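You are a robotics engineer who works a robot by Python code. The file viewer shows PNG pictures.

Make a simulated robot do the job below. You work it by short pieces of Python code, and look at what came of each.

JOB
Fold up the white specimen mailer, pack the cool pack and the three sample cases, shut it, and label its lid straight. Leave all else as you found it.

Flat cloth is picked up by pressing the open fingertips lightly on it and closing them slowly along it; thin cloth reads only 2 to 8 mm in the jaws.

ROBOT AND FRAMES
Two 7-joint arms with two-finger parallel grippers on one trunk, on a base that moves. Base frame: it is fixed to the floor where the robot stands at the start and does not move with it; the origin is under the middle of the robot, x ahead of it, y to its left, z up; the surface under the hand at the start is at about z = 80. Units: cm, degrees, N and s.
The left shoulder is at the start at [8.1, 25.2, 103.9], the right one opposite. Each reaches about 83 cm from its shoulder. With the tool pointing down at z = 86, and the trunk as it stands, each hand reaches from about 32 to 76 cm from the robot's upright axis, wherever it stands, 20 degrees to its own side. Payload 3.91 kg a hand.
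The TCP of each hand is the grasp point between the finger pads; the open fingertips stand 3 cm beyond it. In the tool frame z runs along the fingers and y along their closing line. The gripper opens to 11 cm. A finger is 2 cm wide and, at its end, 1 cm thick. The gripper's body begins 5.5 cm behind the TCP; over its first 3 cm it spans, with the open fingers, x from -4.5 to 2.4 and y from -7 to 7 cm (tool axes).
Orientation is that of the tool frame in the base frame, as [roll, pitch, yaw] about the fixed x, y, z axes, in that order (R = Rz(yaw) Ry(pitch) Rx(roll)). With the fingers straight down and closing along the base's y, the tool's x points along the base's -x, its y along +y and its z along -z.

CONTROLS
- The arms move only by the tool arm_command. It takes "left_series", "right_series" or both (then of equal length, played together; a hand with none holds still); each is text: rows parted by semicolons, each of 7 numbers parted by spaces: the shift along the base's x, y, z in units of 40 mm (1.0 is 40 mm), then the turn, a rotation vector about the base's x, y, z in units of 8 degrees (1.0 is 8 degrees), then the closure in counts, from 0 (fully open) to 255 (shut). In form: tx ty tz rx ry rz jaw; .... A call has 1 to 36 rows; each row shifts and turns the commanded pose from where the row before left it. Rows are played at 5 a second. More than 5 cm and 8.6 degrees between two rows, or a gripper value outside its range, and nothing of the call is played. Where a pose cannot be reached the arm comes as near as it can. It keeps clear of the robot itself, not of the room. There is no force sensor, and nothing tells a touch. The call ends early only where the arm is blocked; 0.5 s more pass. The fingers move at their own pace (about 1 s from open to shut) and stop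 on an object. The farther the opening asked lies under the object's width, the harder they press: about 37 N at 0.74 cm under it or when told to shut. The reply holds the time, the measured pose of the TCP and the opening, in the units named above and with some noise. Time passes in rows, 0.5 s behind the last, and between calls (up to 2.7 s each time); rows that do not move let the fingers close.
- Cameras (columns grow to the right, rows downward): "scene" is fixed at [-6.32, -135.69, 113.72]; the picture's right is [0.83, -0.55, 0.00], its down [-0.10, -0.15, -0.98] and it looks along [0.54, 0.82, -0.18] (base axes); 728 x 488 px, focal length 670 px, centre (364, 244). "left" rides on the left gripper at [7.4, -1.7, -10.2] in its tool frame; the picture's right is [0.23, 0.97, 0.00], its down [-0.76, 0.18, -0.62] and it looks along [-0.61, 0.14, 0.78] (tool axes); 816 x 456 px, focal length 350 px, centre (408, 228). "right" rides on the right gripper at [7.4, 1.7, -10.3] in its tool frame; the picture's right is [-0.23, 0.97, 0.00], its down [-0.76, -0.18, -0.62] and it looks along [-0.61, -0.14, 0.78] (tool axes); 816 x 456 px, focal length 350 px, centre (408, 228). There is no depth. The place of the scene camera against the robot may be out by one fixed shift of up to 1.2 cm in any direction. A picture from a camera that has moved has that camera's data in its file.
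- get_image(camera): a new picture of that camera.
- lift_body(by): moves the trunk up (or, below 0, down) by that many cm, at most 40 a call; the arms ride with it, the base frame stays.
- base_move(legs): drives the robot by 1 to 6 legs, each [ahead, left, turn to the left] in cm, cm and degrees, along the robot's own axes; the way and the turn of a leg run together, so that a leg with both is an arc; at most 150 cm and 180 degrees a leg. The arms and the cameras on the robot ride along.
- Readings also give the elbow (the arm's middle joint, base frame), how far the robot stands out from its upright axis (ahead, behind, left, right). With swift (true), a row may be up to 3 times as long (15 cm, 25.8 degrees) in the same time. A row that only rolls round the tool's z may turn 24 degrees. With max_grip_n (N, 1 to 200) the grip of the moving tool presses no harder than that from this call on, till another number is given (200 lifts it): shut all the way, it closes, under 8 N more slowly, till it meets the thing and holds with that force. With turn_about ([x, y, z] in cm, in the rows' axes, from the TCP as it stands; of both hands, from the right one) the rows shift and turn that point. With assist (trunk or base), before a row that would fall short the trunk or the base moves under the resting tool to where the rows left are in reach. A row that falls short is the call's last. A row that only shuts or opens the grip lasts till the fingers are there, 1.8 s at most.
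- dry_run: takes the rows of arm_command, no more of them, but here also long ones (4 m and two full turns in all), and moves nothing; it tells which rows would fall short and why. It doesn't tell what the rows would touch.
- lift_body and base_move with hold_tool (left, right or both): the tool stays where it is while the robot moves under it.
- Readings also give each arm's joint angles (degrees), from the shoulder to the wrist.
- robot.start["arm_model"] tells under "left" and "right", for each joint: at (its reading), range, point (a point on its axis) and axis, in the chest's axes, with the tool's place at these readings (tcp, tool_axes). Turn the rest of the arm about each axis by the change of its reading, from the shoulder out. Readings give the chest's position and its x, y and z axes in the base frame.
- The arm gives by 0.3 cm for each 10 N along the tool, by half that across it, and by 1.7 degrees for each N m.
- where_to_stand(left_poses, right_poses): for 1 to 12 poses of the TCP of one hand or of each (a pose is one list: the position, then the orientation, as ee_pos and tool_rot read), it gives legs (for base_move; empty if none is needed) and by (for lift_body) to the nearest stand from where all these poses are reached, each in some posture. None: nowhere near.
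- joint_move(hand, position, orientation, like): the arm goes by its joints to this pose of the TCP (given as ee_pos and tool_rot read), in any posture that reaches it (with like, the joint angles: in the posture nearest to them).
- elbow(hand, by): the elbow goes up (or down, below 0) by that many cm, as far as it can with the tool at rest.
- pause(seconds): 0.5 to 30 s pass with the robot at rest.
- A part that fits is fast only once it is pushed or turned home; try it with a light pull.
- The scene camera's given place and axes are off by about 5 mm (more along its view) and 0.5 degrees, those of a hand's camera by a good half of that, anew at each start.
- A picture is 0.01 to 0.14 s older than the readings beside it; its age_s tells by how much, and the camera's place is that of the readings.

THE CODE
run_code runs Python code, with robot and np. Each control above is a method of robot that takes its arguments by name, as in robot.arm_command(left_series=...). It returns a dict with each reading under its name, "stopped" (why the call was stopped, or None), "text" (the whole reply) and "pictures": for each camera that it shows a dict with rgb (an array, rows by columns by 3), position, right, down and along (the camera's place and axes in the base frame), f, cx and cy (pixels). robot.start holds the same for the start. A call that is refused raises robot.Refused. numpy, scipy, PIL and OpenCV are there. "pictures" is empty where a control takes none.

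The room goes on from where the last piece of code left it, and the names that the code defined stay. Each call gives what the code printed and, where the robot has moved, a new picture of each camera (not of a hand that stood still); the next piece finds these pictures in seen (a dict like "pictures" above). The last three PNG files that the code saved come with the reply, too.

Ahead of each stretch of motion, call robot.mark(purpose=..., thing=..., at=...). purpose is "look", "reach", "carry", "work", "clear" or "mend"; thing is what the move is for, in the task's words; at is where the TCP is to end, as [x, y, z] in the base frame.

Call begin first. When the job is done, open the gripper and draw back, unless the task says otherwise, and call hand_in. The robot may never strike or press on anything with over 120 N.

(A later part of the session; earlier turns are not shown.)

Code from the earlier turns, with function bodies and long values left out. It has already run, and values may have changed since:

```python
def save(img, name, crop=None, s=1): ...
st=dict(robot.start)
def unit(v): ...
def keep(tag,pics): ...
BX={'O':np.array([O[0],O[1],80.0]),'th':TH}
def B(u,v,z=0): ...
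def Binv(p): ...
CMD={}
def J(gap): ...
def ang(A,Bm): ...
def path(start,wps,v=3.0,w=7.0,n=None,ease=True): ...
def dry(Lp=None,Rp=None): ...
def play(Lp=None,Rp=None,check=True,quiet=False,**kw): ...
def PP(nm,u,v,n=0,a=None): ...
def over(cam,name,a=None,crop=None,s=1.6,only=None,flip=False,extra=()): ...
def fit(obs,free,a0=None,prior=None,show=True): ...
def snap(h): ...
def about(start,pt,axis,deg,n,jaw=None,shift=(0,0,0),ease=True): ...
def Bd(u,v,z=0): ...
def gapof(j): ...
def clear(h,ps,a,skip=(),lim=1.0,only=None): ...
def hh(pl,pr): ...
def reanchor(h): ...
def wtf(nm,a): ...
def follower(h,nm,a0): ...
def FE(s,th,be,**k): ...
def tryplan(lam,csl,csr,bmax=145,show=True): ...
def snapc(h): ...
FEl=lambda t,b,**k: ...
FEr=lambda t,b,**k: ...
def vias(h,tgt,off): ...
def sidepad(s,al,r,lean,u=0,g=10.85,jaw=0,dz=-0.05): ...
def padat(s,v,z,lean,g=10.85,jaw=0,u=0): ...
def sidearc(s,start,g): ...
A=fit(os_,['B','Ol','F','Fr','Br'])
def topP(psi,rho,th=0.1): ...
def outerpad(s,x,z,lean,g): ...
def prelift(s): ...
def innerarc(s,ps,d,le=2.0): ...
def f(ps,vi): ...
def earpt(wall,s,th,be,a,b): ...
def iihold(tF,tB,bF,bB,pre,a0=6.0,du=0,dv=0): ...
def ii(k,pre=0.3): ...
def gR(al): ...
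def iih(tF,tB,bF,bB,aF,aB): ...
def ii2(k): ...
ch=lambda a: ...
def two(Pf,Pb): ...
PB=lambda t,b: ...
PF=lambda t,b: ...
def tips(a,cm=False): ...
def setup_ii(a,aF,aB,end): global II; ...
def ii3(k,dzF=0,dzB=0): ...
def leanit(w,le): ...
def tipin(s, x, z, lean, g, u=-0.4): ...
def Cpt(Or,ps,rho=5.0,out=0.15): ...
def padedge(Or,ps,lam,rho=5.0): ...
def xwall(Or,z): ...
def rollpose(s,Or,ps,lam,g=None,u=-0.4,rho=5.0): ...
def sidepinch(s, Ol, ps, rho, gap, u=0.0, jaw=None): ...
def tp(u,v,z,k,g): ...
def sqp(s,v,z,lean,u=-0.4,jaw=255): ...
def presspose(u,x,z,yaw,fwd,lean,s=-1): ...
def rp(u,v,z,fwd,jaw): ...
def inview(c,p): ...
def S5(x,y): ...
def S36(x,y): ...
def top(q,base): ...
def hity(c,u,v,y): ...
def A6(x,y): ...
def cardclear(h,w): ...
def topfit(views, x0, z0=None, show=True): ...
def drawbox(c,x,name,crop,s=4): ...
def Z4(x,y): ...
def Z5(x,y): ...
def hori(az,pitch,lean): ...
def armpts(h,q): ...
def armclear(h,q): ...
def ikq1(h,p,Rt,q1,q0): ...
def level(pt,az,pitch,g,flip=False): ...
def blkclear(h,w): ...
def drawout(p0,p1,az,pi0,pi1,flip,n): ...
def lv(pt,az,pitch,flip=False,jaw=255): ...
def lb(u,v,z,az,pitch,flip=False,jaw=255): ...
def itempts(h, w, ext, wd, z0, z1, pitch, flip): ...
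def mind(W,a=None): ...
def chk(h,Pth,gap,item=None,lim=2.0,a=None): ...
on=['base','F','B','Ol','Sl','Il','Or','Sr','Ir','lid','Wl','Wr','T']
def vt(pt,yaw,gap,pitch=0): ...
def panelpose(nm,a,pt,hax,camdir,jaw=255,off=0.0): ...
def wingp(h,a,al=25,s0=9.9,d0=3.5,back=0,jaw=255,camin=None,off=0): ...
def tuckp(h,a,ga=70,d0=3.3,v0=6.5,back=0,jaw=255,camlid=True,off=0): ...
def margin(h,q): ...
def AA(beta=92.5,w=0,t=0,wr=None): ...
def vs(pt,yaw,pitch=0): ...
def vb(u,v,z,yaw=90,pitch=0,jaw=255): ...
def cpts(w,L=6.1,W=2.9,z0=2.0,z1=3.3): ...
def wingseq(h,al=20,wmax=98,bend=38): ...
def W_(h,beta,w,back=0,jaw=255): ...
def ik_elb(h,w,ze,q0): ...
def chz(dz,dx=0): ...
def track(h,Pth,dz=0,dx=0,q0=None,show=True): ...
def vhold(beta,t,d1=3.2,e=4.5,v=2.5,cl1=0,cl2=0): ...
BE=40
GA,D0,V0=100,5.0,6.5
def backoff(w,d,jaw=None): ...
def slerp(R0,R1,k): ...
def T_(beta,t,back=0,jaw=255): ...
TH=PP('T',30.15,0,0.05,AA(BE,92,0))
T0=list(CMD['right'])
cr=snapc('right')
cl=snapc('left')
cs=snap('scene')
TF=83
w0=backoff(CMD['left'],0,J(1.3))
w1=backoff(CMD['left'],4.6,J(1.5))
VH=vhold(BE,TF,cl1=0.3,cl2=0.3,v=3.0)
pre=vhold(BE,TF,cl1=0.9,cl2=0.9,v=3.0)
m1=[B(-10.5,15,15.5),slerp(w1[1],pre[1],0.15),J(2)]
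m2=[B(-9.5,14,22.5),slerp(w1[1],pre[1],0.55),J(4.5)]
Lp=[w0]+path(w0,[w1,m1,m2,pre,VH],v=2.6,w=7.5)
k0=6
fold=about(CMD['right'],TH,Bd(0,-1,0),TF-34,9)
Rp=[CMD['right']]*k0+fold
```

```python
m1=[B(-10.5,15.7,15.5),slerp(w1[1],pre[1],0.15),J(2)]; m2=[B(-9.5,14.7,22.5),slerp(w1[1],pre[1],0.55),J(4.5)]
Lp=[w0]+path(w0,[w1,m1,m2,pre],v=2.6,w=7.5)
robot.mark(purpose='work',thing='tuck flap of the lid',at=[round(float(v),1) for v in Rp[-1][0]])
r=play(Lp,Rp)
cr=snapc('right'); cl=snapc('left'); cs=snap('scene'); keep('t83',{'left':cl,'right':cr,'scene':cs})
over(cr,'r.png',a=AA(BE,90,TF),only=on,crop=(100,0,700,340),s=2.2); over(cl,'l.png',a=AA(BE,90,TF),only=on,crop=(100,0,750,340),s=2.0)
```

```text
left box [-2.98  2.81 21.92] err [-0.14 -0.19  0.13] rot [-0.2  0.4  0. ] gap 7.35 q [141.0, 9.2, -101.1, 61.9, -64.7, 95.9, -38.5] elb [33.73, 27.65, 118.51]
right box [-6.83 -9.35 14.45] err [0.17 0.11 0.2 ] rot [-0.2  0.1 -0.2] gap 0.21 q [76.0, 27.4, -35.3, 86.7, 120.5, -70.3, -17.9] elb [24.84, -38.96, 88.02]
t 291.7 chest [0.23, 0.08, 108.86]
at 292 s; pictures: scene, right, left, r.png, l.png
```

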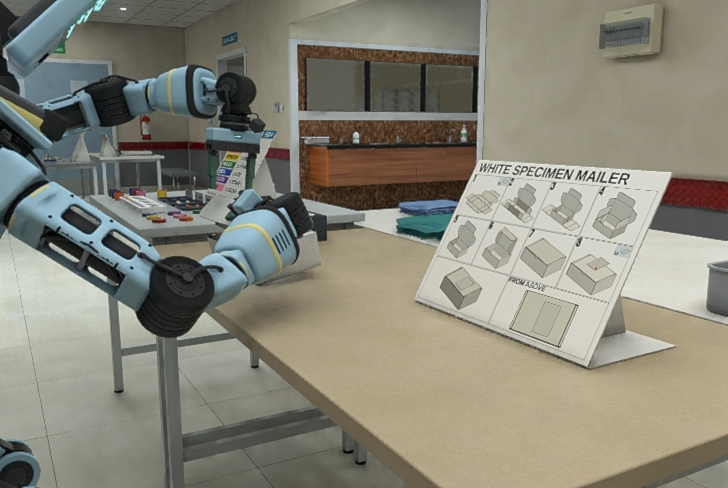

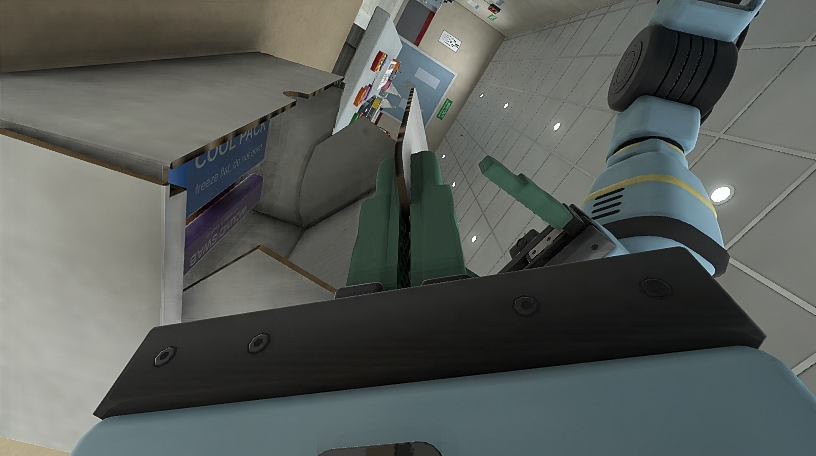

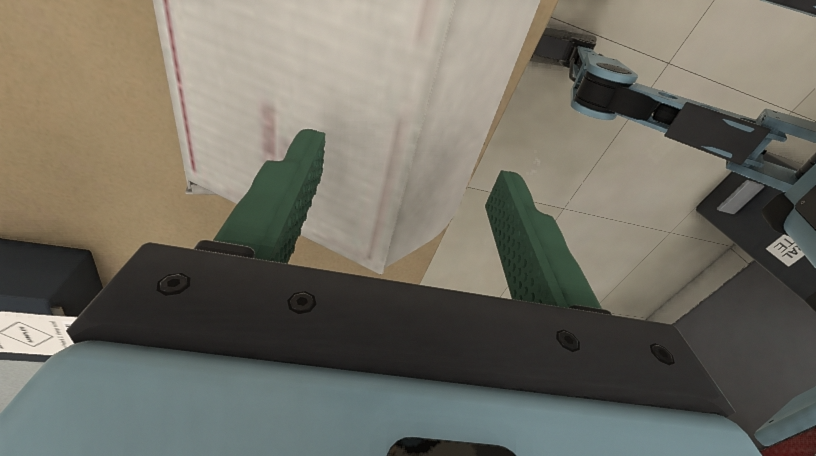

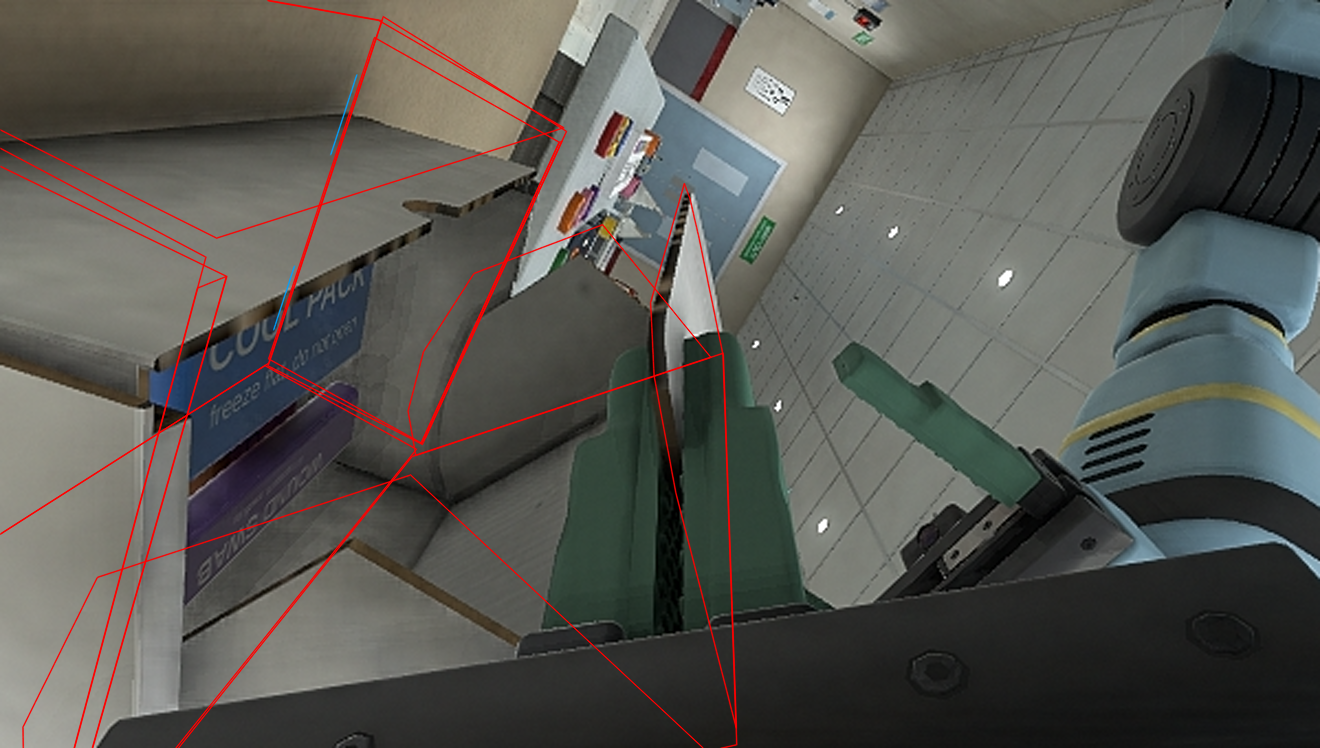

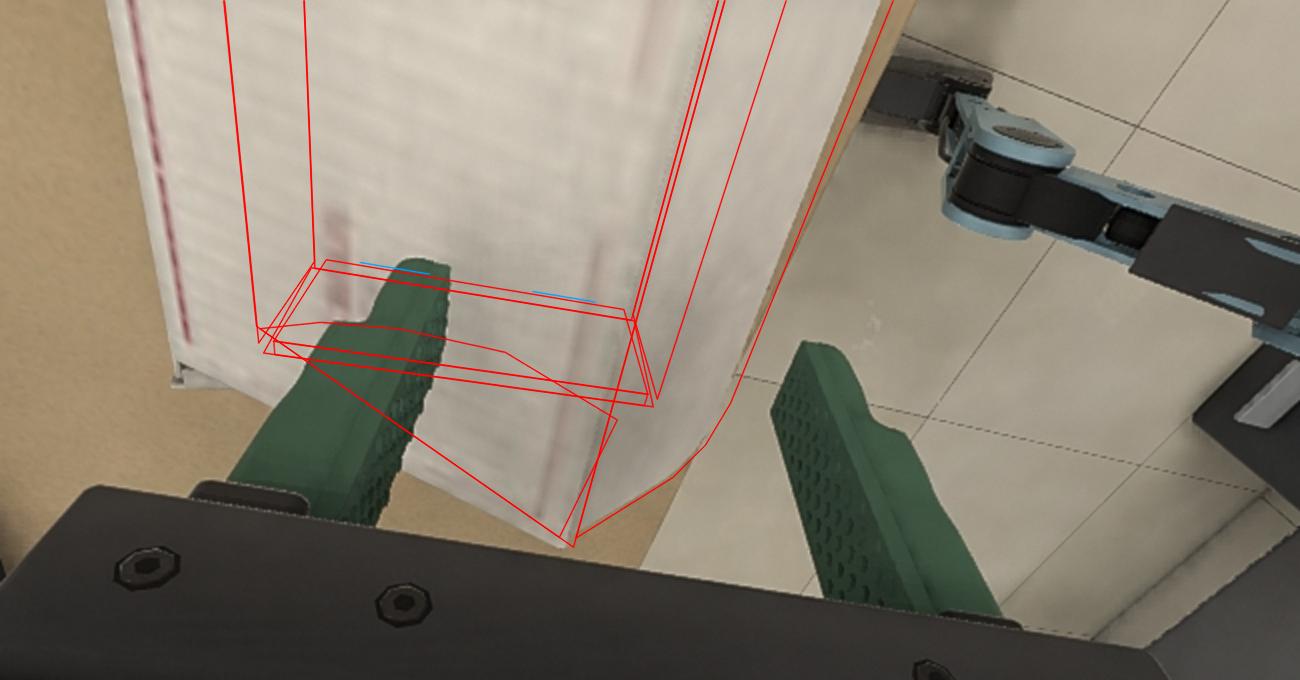

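```python
save(cs,'s.png',(190,170,340,300),6); save(cr,'r2.png',(0,30,420,340),3.2); save(cl,'l2.png',(140,100,500,290),3.6)
```

```text
at 292 s; pictures: s.png, r2.png, l2.png
```

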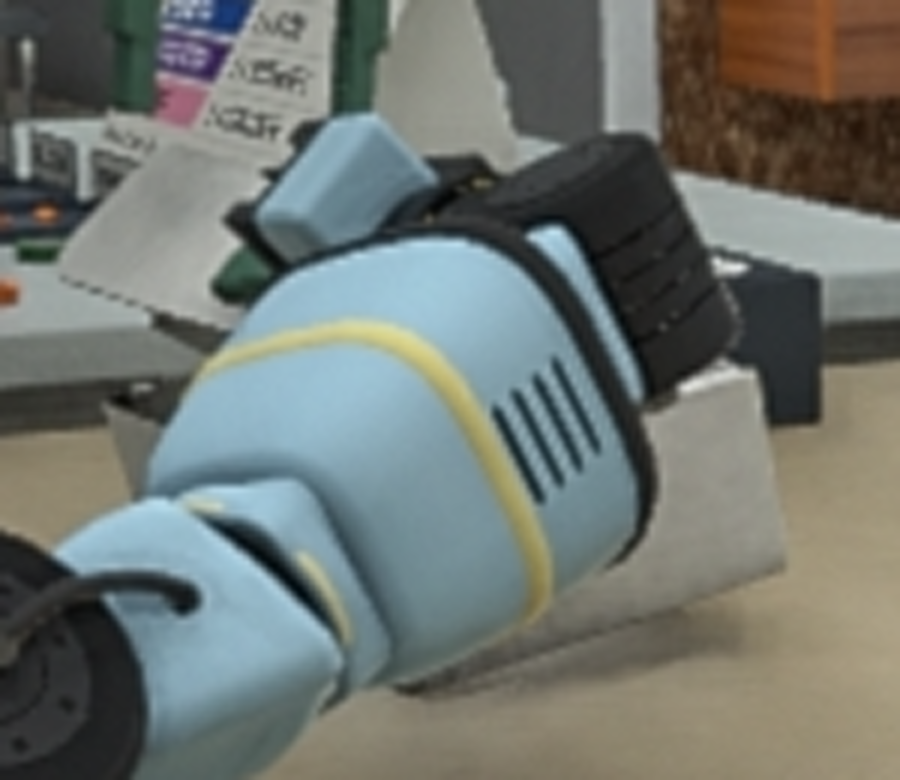

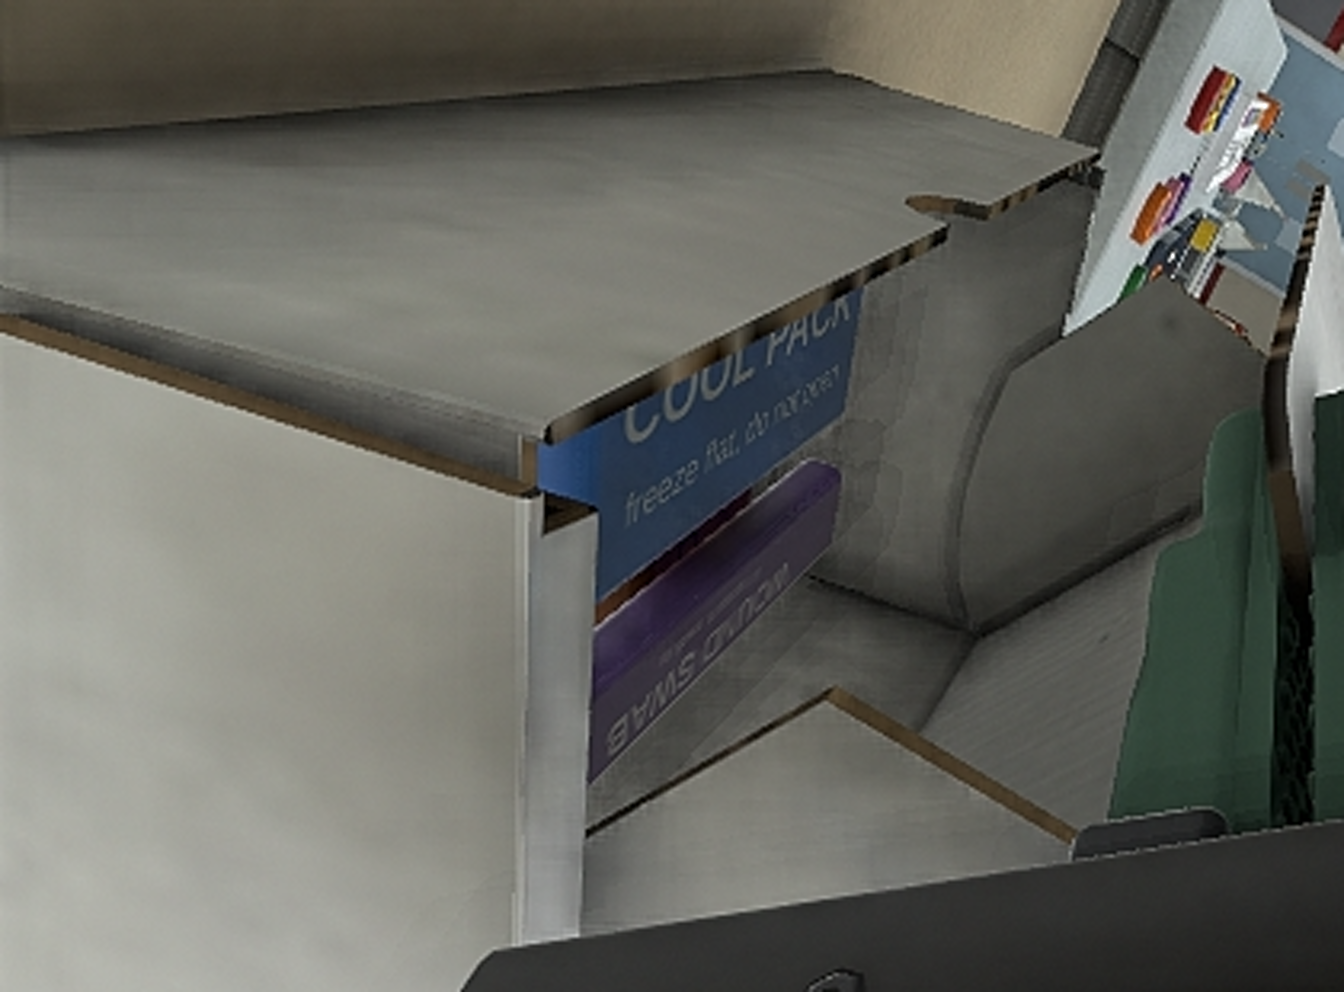

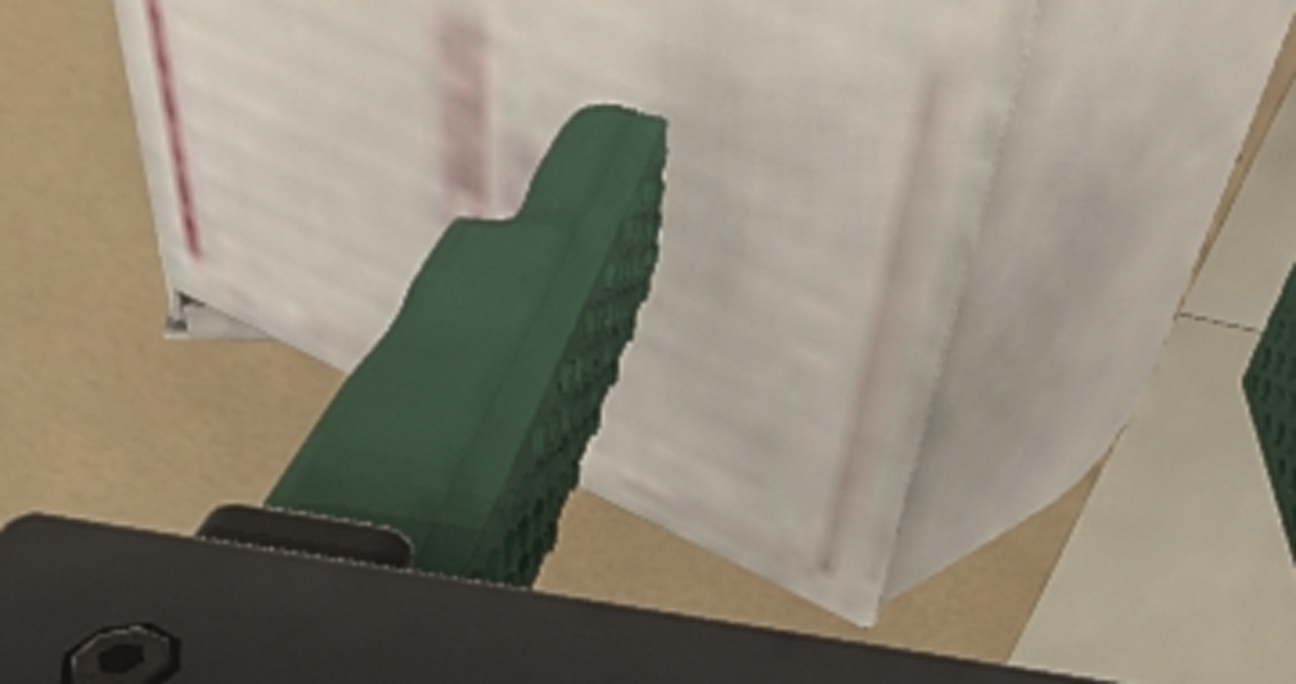

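```python
obs=[(cr,'F',(-15,-11.7),(172.5,167.5)),(cr,'F',(-15,11.7),(343.7,79.4)),(cr,'F',(-7.6,11.7),(258.8,52.2)),(cr,'lid',(15.05,10.95),(305.6,228.1)),(cr,'Wl',(27.3,17.45),(365.6,116.9)),(cr,'Wr',(27.3,-17.45),(260,245.6)),
(cl,'lid',(30.15,10.95),(382.2,274.2)),(cl,'lid',(15.05,10.95),(191.4,181.1)),(cs,'Or',(7.75,-12.05),(321.2,265)),(cs,'Or',(7.75,-19.55),(316.3,231.3)),(cs,'Or',(-7.75,-12.05),(257.5,285.3)),
(cr,'T',(37.3,8.2),(412,87.5)),(cl,'T',((37.3,8.2),(37.3,-8.2)),(520,40))]
a0=AA(38,90,70); a0.update(du=2.5,dv=0,dz=1.3,pitch=-10)
at_=fit(obs,['du','dv','dz','pitch','lid','T','B'],a0)
print('beta rel',180-at_['B']-at_['lid'],'front edge',Binv(PP('base',-7.6,0,0,at_)),'lid hinge',Binv(PP('lid',15.05,0,0,at_)),'tuck hinge',Binv(PP('T',30.15,0,0,at_)),'planned',Binv(TH))
over(cr,'r.png',a=at_,only=on,crop=(0,0,600,340),s=2.2); over(cl,'l.png',a=at_,only=on,crop=(100,0,750,340),s=2.0)
```

```text
{'du': 3.38, 'dv': 0.21, 'dz': 1.26, 'pitch': -10.6, 'lid': 54.31, 'T': 73.21, 'B': 87.03} res [ 0.4  1.2 -1.5 -0.2 -1.8 -2.  -1.6  3.7 -2.9 -0.7  4.1 -0.2  0.5  1.
 -5.6 -1.1 -2.1  0.2 -3.   1.6 -0.9  1.3 -5.9 -1.9  1.2]
beta rel 38.65741097828403 front edge [-4.09276052  0.21234656  0.01388198] lid hinge [ 9.85979776  0.21234656 10.19288261] tuck hinge [-3.46502194  0.21234656 17.29634514] planned [-3.67444604e+00 -9.90176037e-17  1.72606999e+01]
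at 292 s; pictures: r.png, l.png
```

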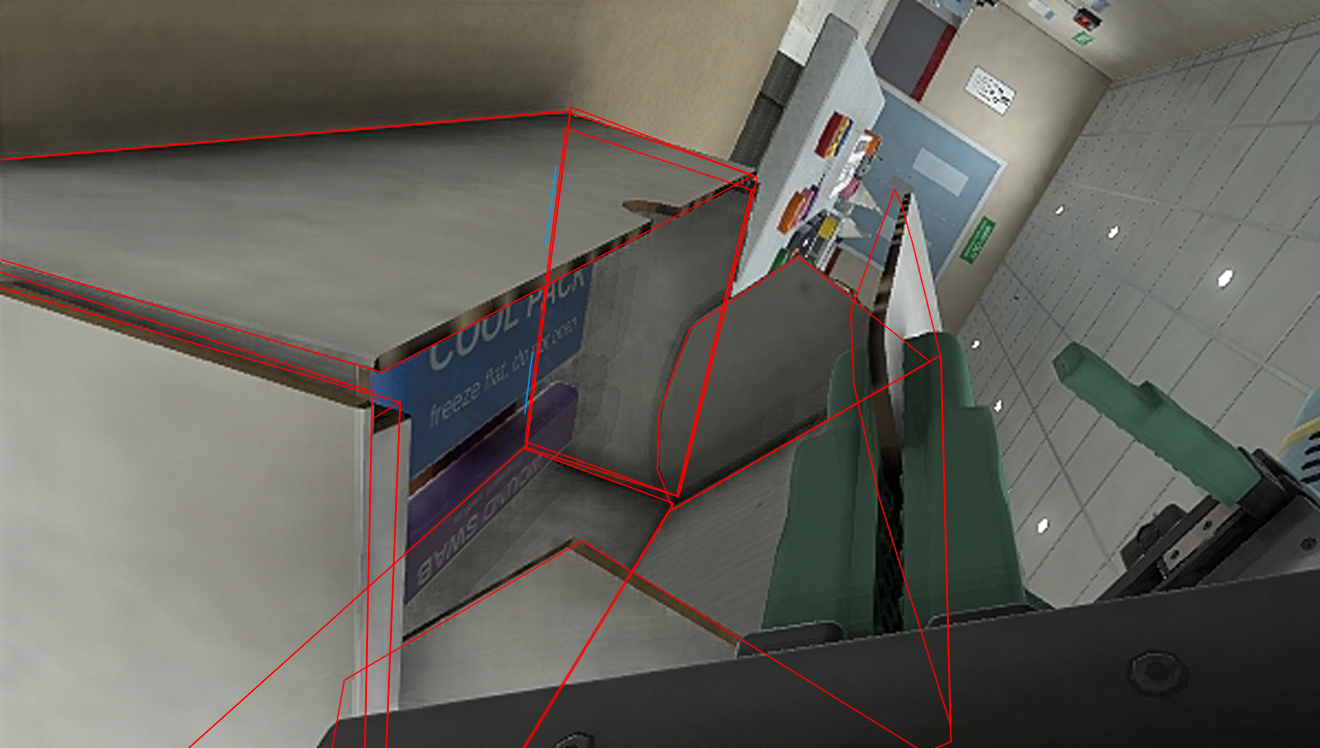

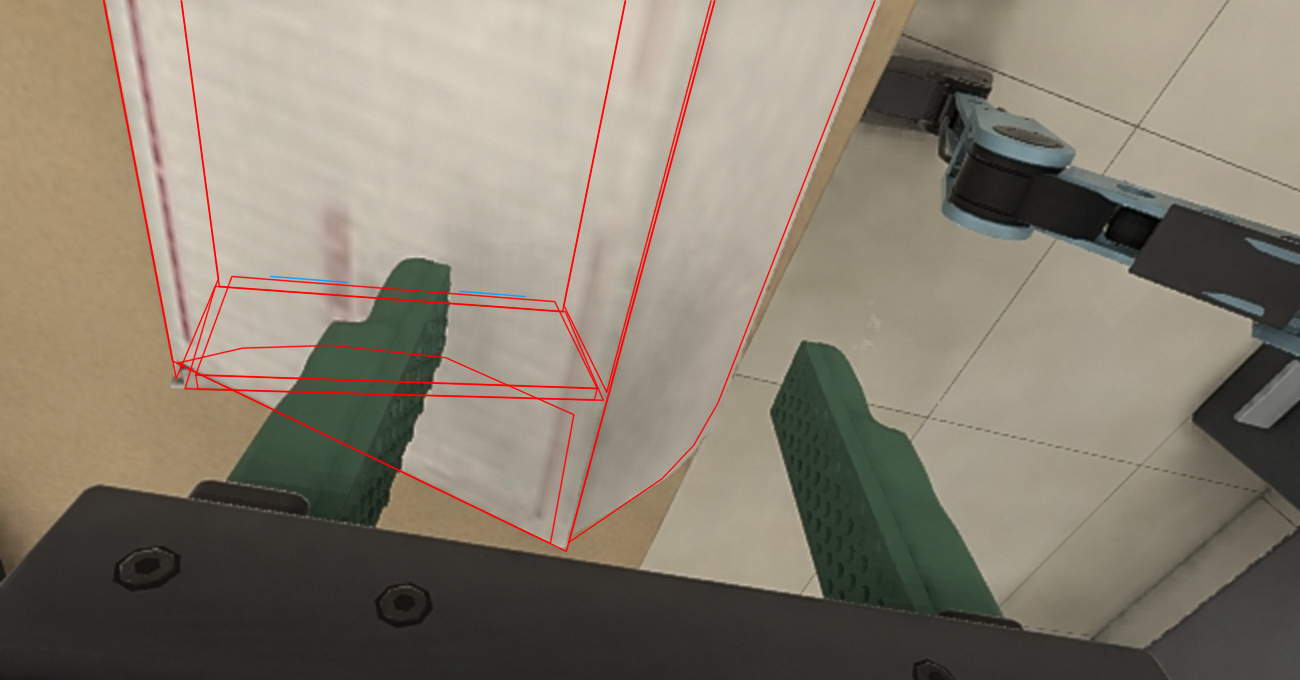

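```python
BX['O']=BX['O']+Bd(0.15,0.2,0); A['B']=87.3
def VH_(beta,t,cl1=0,cl2=0): return vhold(beta,t,d1=4.5,e=7.0,v=3.0,cl1=cl1,cl2=cl2)
print(Binv(PP('T',30.15,0,0,AA(40.2,90,83))))
end=VH_(40.2,83,0.25,-0.05); mid=list(VH_(40.2,83,0.5,0)); mid[0]=mid[0]+Bd(0.56,0,0.83)*2.2
Lp=path(CMD['left'],[mid,end],n=9)
at2=dict(at_); at2['du']-=0.15; at2['dv']-=0.2
for w in Lp: print(Binv(w[0]).round(2),gapof(w[2]),clear('left',w,at2,lim=1.2),hh(w,CMD['right']))
print(dry(Lp+[VH_(34,100),VH_(28,108),VH_(22,108)],None))
for b,t in((28,108),(25,108),(22,108),(20,106)):
    a=AA(b,90,t); print(b,t,'tip',Binv(PP('T',37.1,0,-0.22,a)).round(2),'wall top',Binv(PP('F',-15,0,0,a)).round(2),clear('left',VH_(b,t),a,only=['F'],lim=3),gapof(VH_(b,t)[2]))
```

```text
[-3.58237697e+00 -1.70324493e-16  1.73381407e+01]
[-2.56  2.83 21.48] 7.5 [] 9.2
[-1.86  2.89 20.86] 8.0 [] 9.1
[-1.38  2.94 20.23] 8.4 [] 9.0
[-1.08  2.97 19.6 ] 8.8 [] 8.9
[-0.94  3.   18.97] 9.2 [('f-', 'lid', 1.1)] 8.8
[-0.97  3.   18.34] 9.4 [('f+', 'T', 0.9), ('f-', 'lid', 0.5)] 8.6
[-1.26  3.   17.7 ] 9.3 [('f+', 'T', 0.6), ('f-', 'lid', -0.1)] 8.6
[-1.79  3.   17.06] 9.3 [('f+', 'T', 0.5), ('f-', 'lid', -0.0)] 8.5
[-2.12  3.   16.74] 9.2 [('f+', 'T', 0.5), ('f-', 'lid', -0.0)] 8.5
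every row is in reach
28 108 tip [-6.81  0.    7.87] wall top [-7.85 -0.    7.55] [('f+', 'F', 2.7)] 7.4
25 108 tip [-6.8 -0.   7.1] wall top [-7.85 -0.    7.55] [('f+', 'F', 1.9)] 7.4
22 108 tip [-6.75 -0.    6.33] wall top [-7.85 -0.    7.55] [('f+', 'F', 1.2)] 7.4
20 106 tip [-6.94 -0.    5.84] wall top [-7.85 -0.    7.55] [('f+', 'F', 0.7)] 7.5
at 292 s; pictures: scene
```

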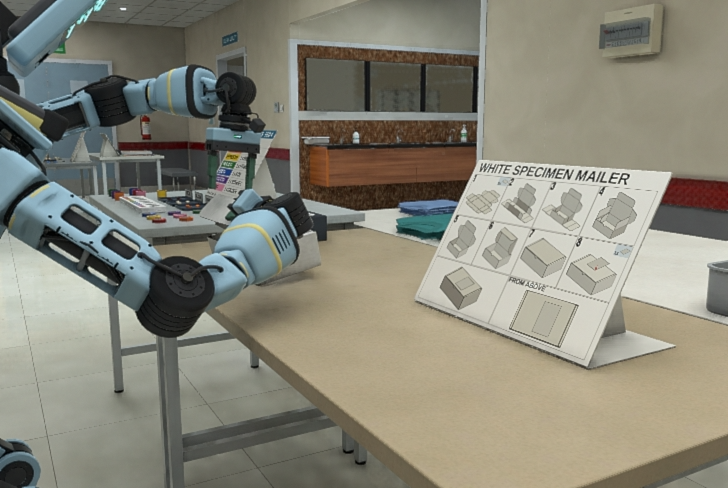

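```python
robot.mark(purpose='work',thing='lid',at=[round(float(v),1) for v in Lp[-1][0]])
r=play(Lp,None)
cr=snapc('right'); cl=snapc('left'); cs=snap('scene'); keep('vhold',{'left':cl,'right':cr,'scene':cs})
a_=AA(40.2,90,83)
over(cr,'r.png',a=a_,only=on,crop=(0,0,600,340),s=2.2); over(cl,'l.png',a=a_,only=on,crop=(100,0,750,340),s=2.0); over(cs,'s.png',a=a_,only=on,crop=(190,170,340,300),s=6)
```

```text
left box [-2.02  2.88 16.87] err [ 0.1  -0.12  0.13] rot [ 0.2 -0.2  0.1] gap 9.26 q [136.4, 6.5, -105.0, 55.5, -62.7, 95.2, -43.1] elb [34.5, 26.12, 115.85]
right box [-6.98 -9.56 14.48] err [0.17 0.1  0.23] rot [0.  0.1 0.1] gap 0.21 q [76.6, 28.0, -36.3, 86.7, 121.4, -69.7, -18.3] elb [24.96, -39.12, 88.09]
t 294.0 chest [0.23, 0.08, 108.82]
at 294 s; pictures: scene, left, r.png, l.png, s.png
```

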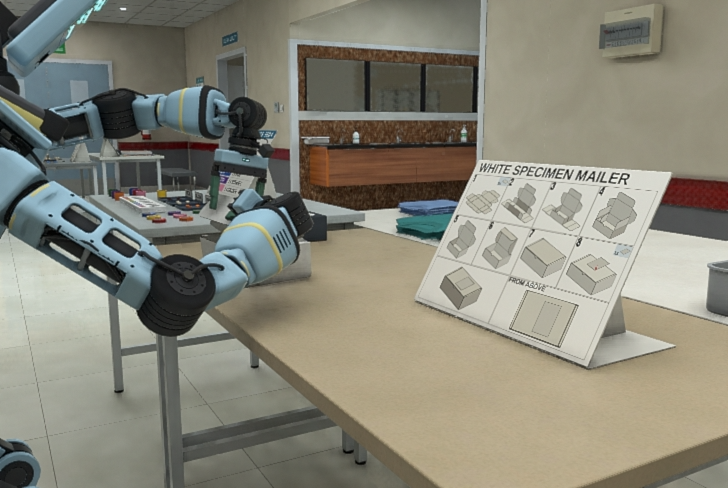

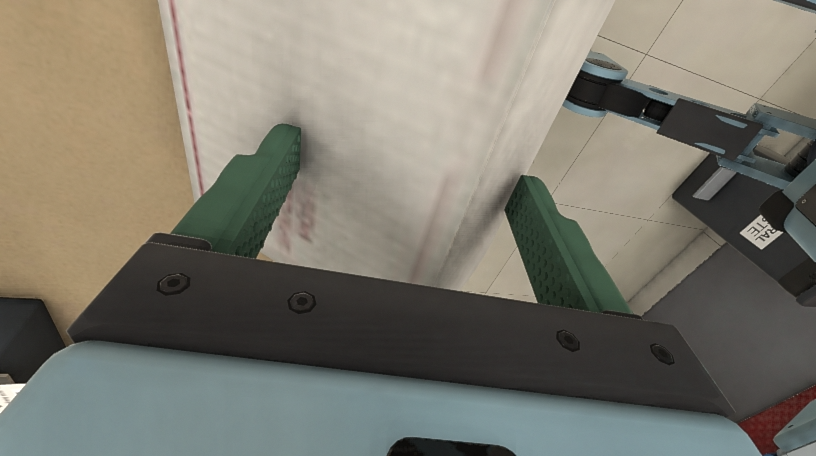

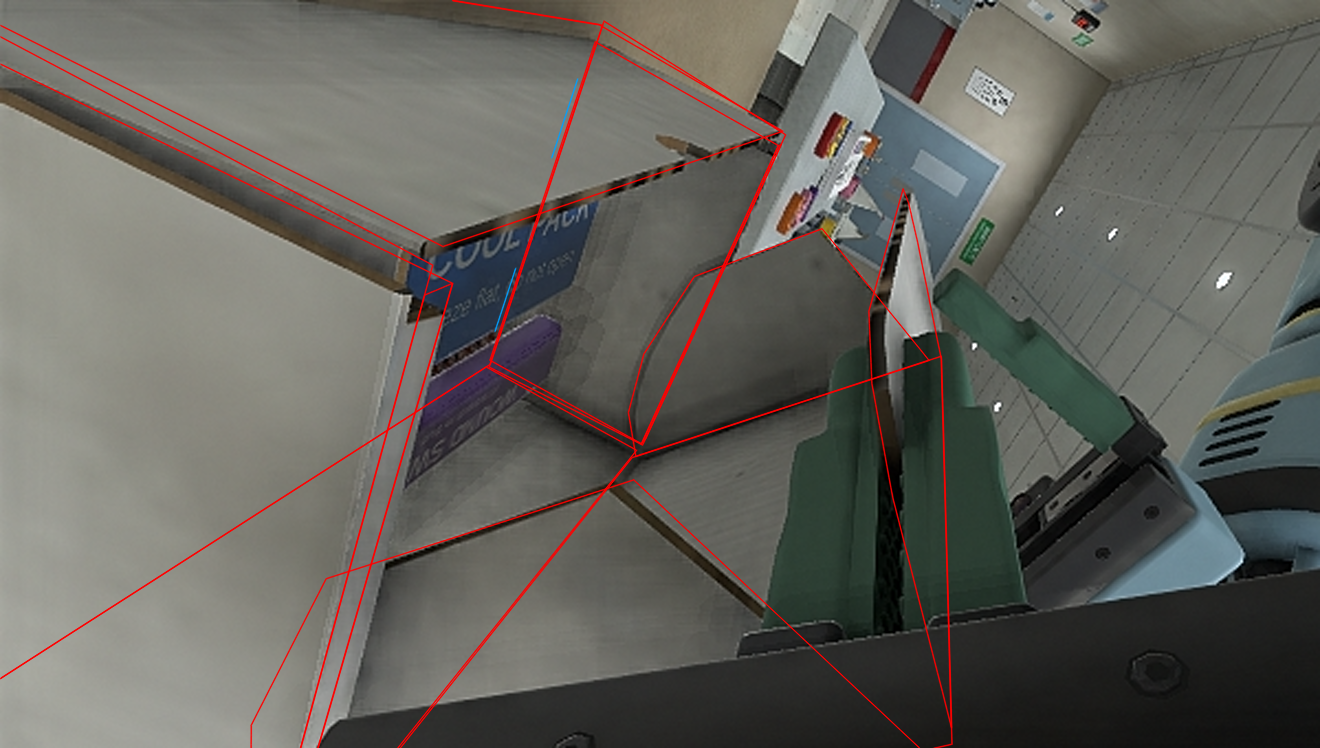

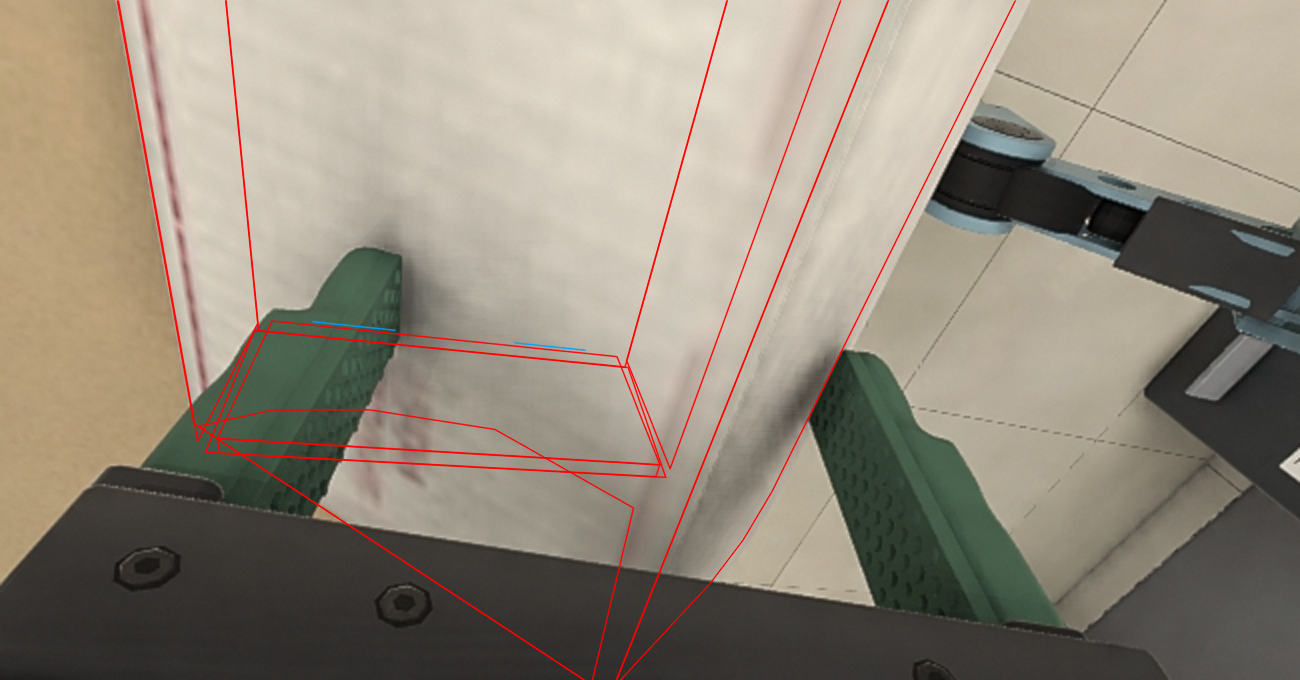

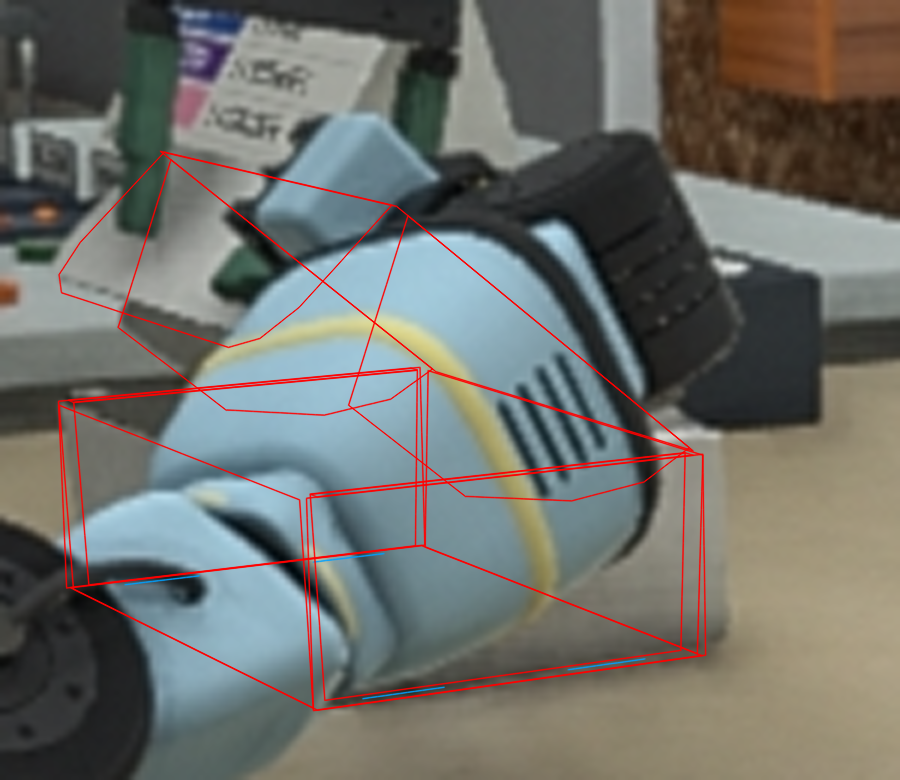

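```python
Lt=VH_(40.2,83,-0.1,-0.25); print(gapof(Lt[2]),gapof(CMD['left'][2]),(Lt[0]-CMD['left'][0]).round(2))
nrm=unit(PP('T',33,0,-1,a_)-PP('T',33,0,0,a_))
w0=[CMD['right'][0]+0.45*nrm,CMD['right'][1],J(1.5)]
Rp=[CMD['right']]*2+[w0,w0]+path(w0,[backoff(w0,6.5)],n=4)
for w in Rp[2:]: print(clear('right',w,a_,lim=1))
robot.mark(purpose='clear',thing='tuck flap of the lid',at=[round(float(v),1) for v in Rp[-1][0]])
r=play([Lt],Rp)
cr=snapc('right'); cl=snapc('left'); cs=snap('scene'); keep('vhold2',{'left':cl,'right':cr,'scene':cs})
over(cr,'r.png',a=a_,only=on,crop=(100,0,600,340),s=2.6); over(cl,'l.png',a=a_,only=on,crop=(100,0,750,340),s=2.0)
```

```text
8.9 9.2 [ 0.04 -0.   -0.2 ]
[('f-', 'T', 0.1), ('f-', 'Wr', 0.5)]
[('f-', 'T', 0.1), ('f-', 'Wr', 0.5)]
[('f-', 'T', 0.1), ('f-', 'Wr', 0.4)]
[('f-', 'T', 0.1), ('f-', 'Wr', 1.0)]
[]
[]
left box [-2.2   2.89 16.81] err [-0.12 -0.11  0.27] rot [ 0.2 -0.   0.1] gap 8.91 q [136.4, 6.7, -105.0, 56.1, -62.8, 94.9, -42.9] elb [34.45, 26.31, 115.6]
right box [ -6.71 -16.03  15.39] err [-0.09  0.02  0.04] rot [-0.3 -0.2  0. ] gap 1.52 q [76.2, 33.1, -31.6, 84.7, 125.3, -76.6, -20.2] elb [24.18, -42.18, 88.98]
t 296.0 chest [0.19, 0.09, 108.82]
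at 296 s; pictures: scene, right, left, r.png, l.png
```

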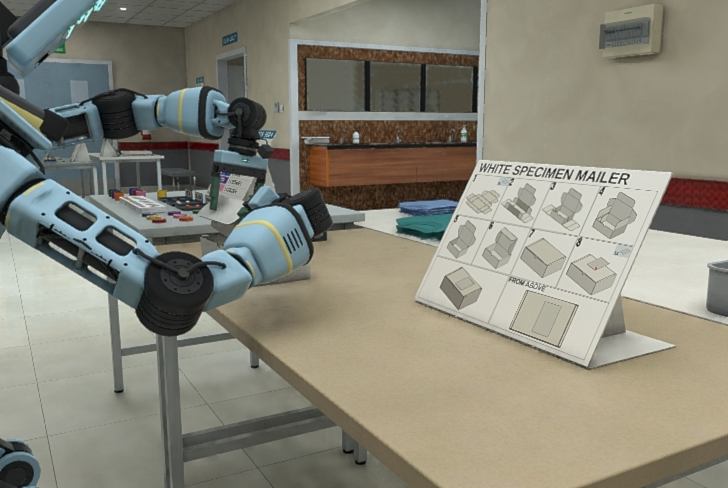

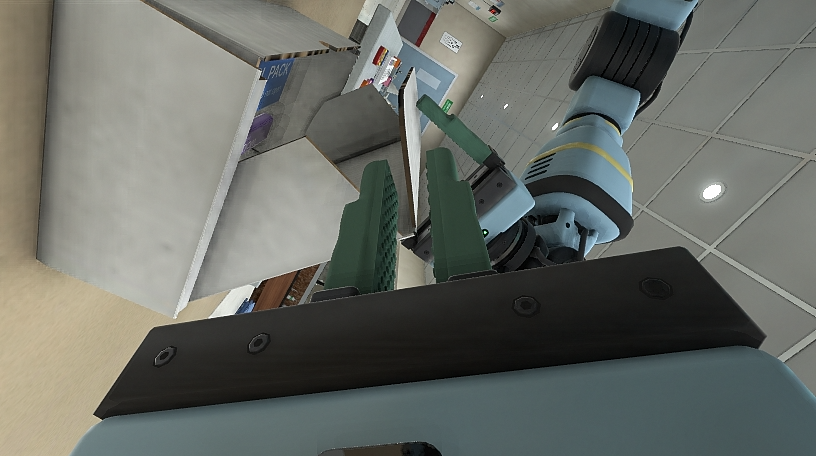

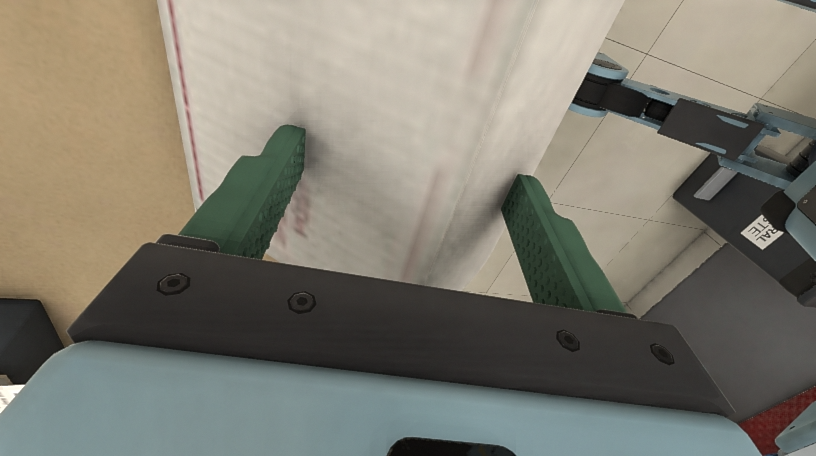

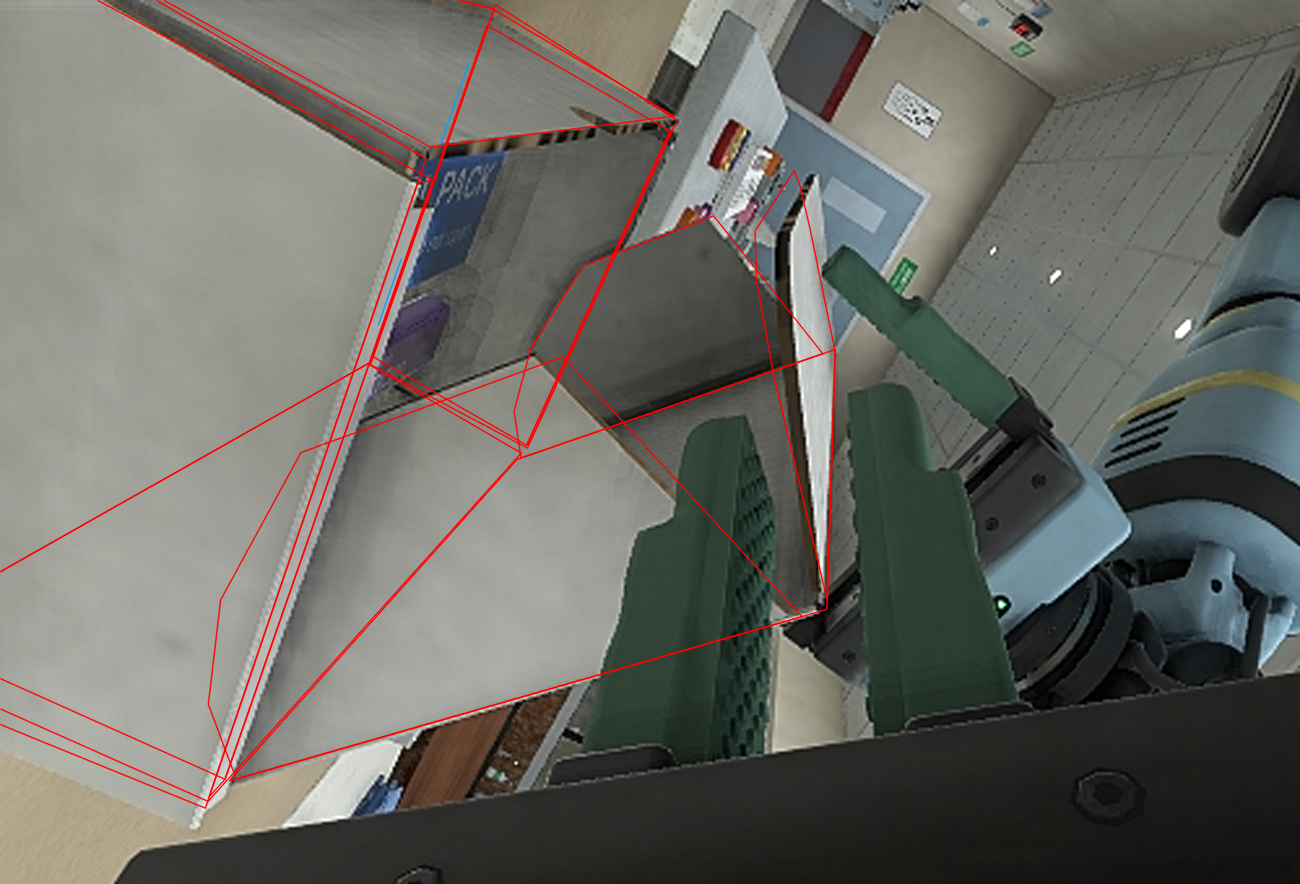

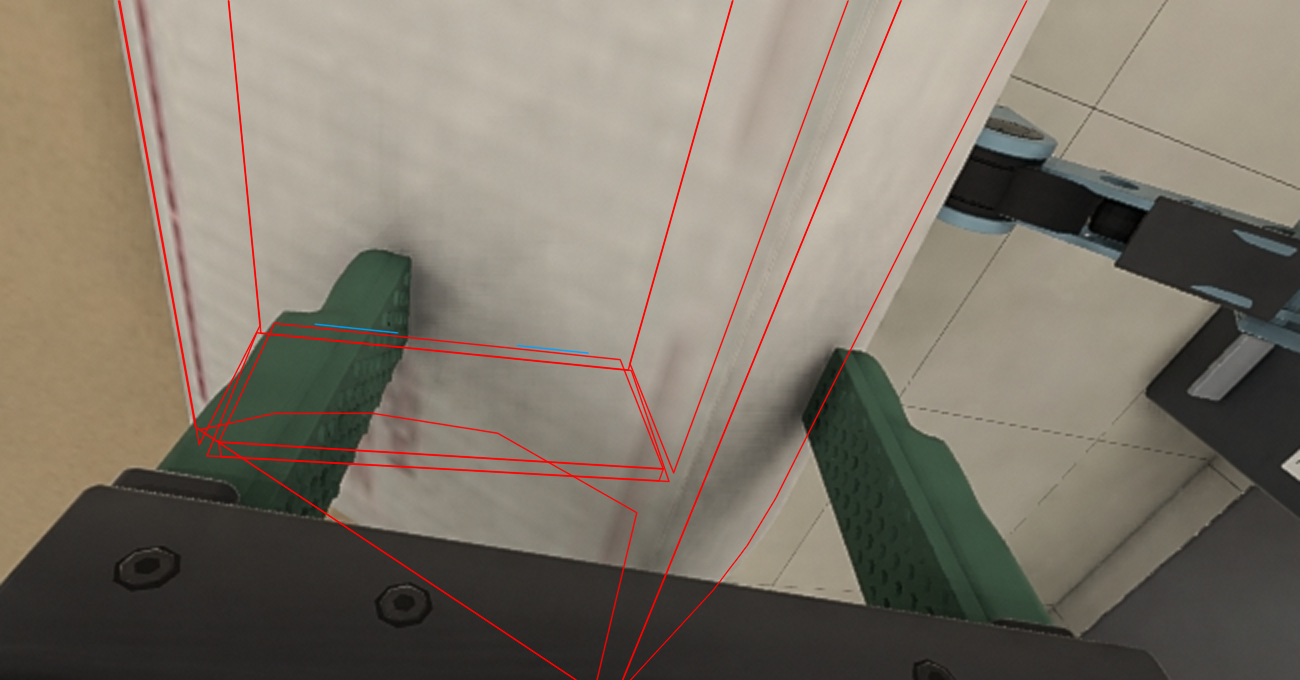

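```python
Lp=[VH_(b,t,-0.1,-0.25) for b,t in((39.5,89),(38.3,95),(36.8,101),(35.2,107),(33.6,112.5))]
print([gapof(w[2]) for w in Lp],[hh(w,CMD['right']) for w in Lp])
robot.mark(purpose='work',thing='tuck flap of the lid',at=[round(float(v),1) for v in Lp[-1][0]])
r=play(Lp,None)
cr=snapc('right'); cl=snapc('left'); cs=snap('scene'); keep('vhold3',{'left':cl,'right':cr,'scene':cs})
a_=AA(33.6,90,106)
over(cr,'r.png',a=a_,only=on,crop=(100,0,600,340),s=2.6); save(cr,'r2.png',(200,0,480,200),4.5)
```

```text
[8.5, 8.1, 7.7, 7.2, 6.8] [13.2, 12.8, 12.2, 11.7, 11.3]
left box [-2.56  2.76 15.06] err [-0.13 -0.24  0.27] rot [-0.1  0.3  0. ] gap 6.84 q [139.1, 13.4, -107.2, 75.2, -73.0, 80.3, -31.9] elb [33.71, 30.08, 117.23]
right box [ -6.73 -16.01  15.42] err [-0.11  0.04  0.07] rot [-0.4 -0.2 -0. ] gap 1.52 q [76.2, 33.1, -31.6, 84.8, 125.2, -76.6, -20.1] elb [24.18, -42.18, 88.98]
t 297.4 chest [0.19, 0.09, 108.82]
at 297 s; pictures: scene, left, r.png, r2.png
```

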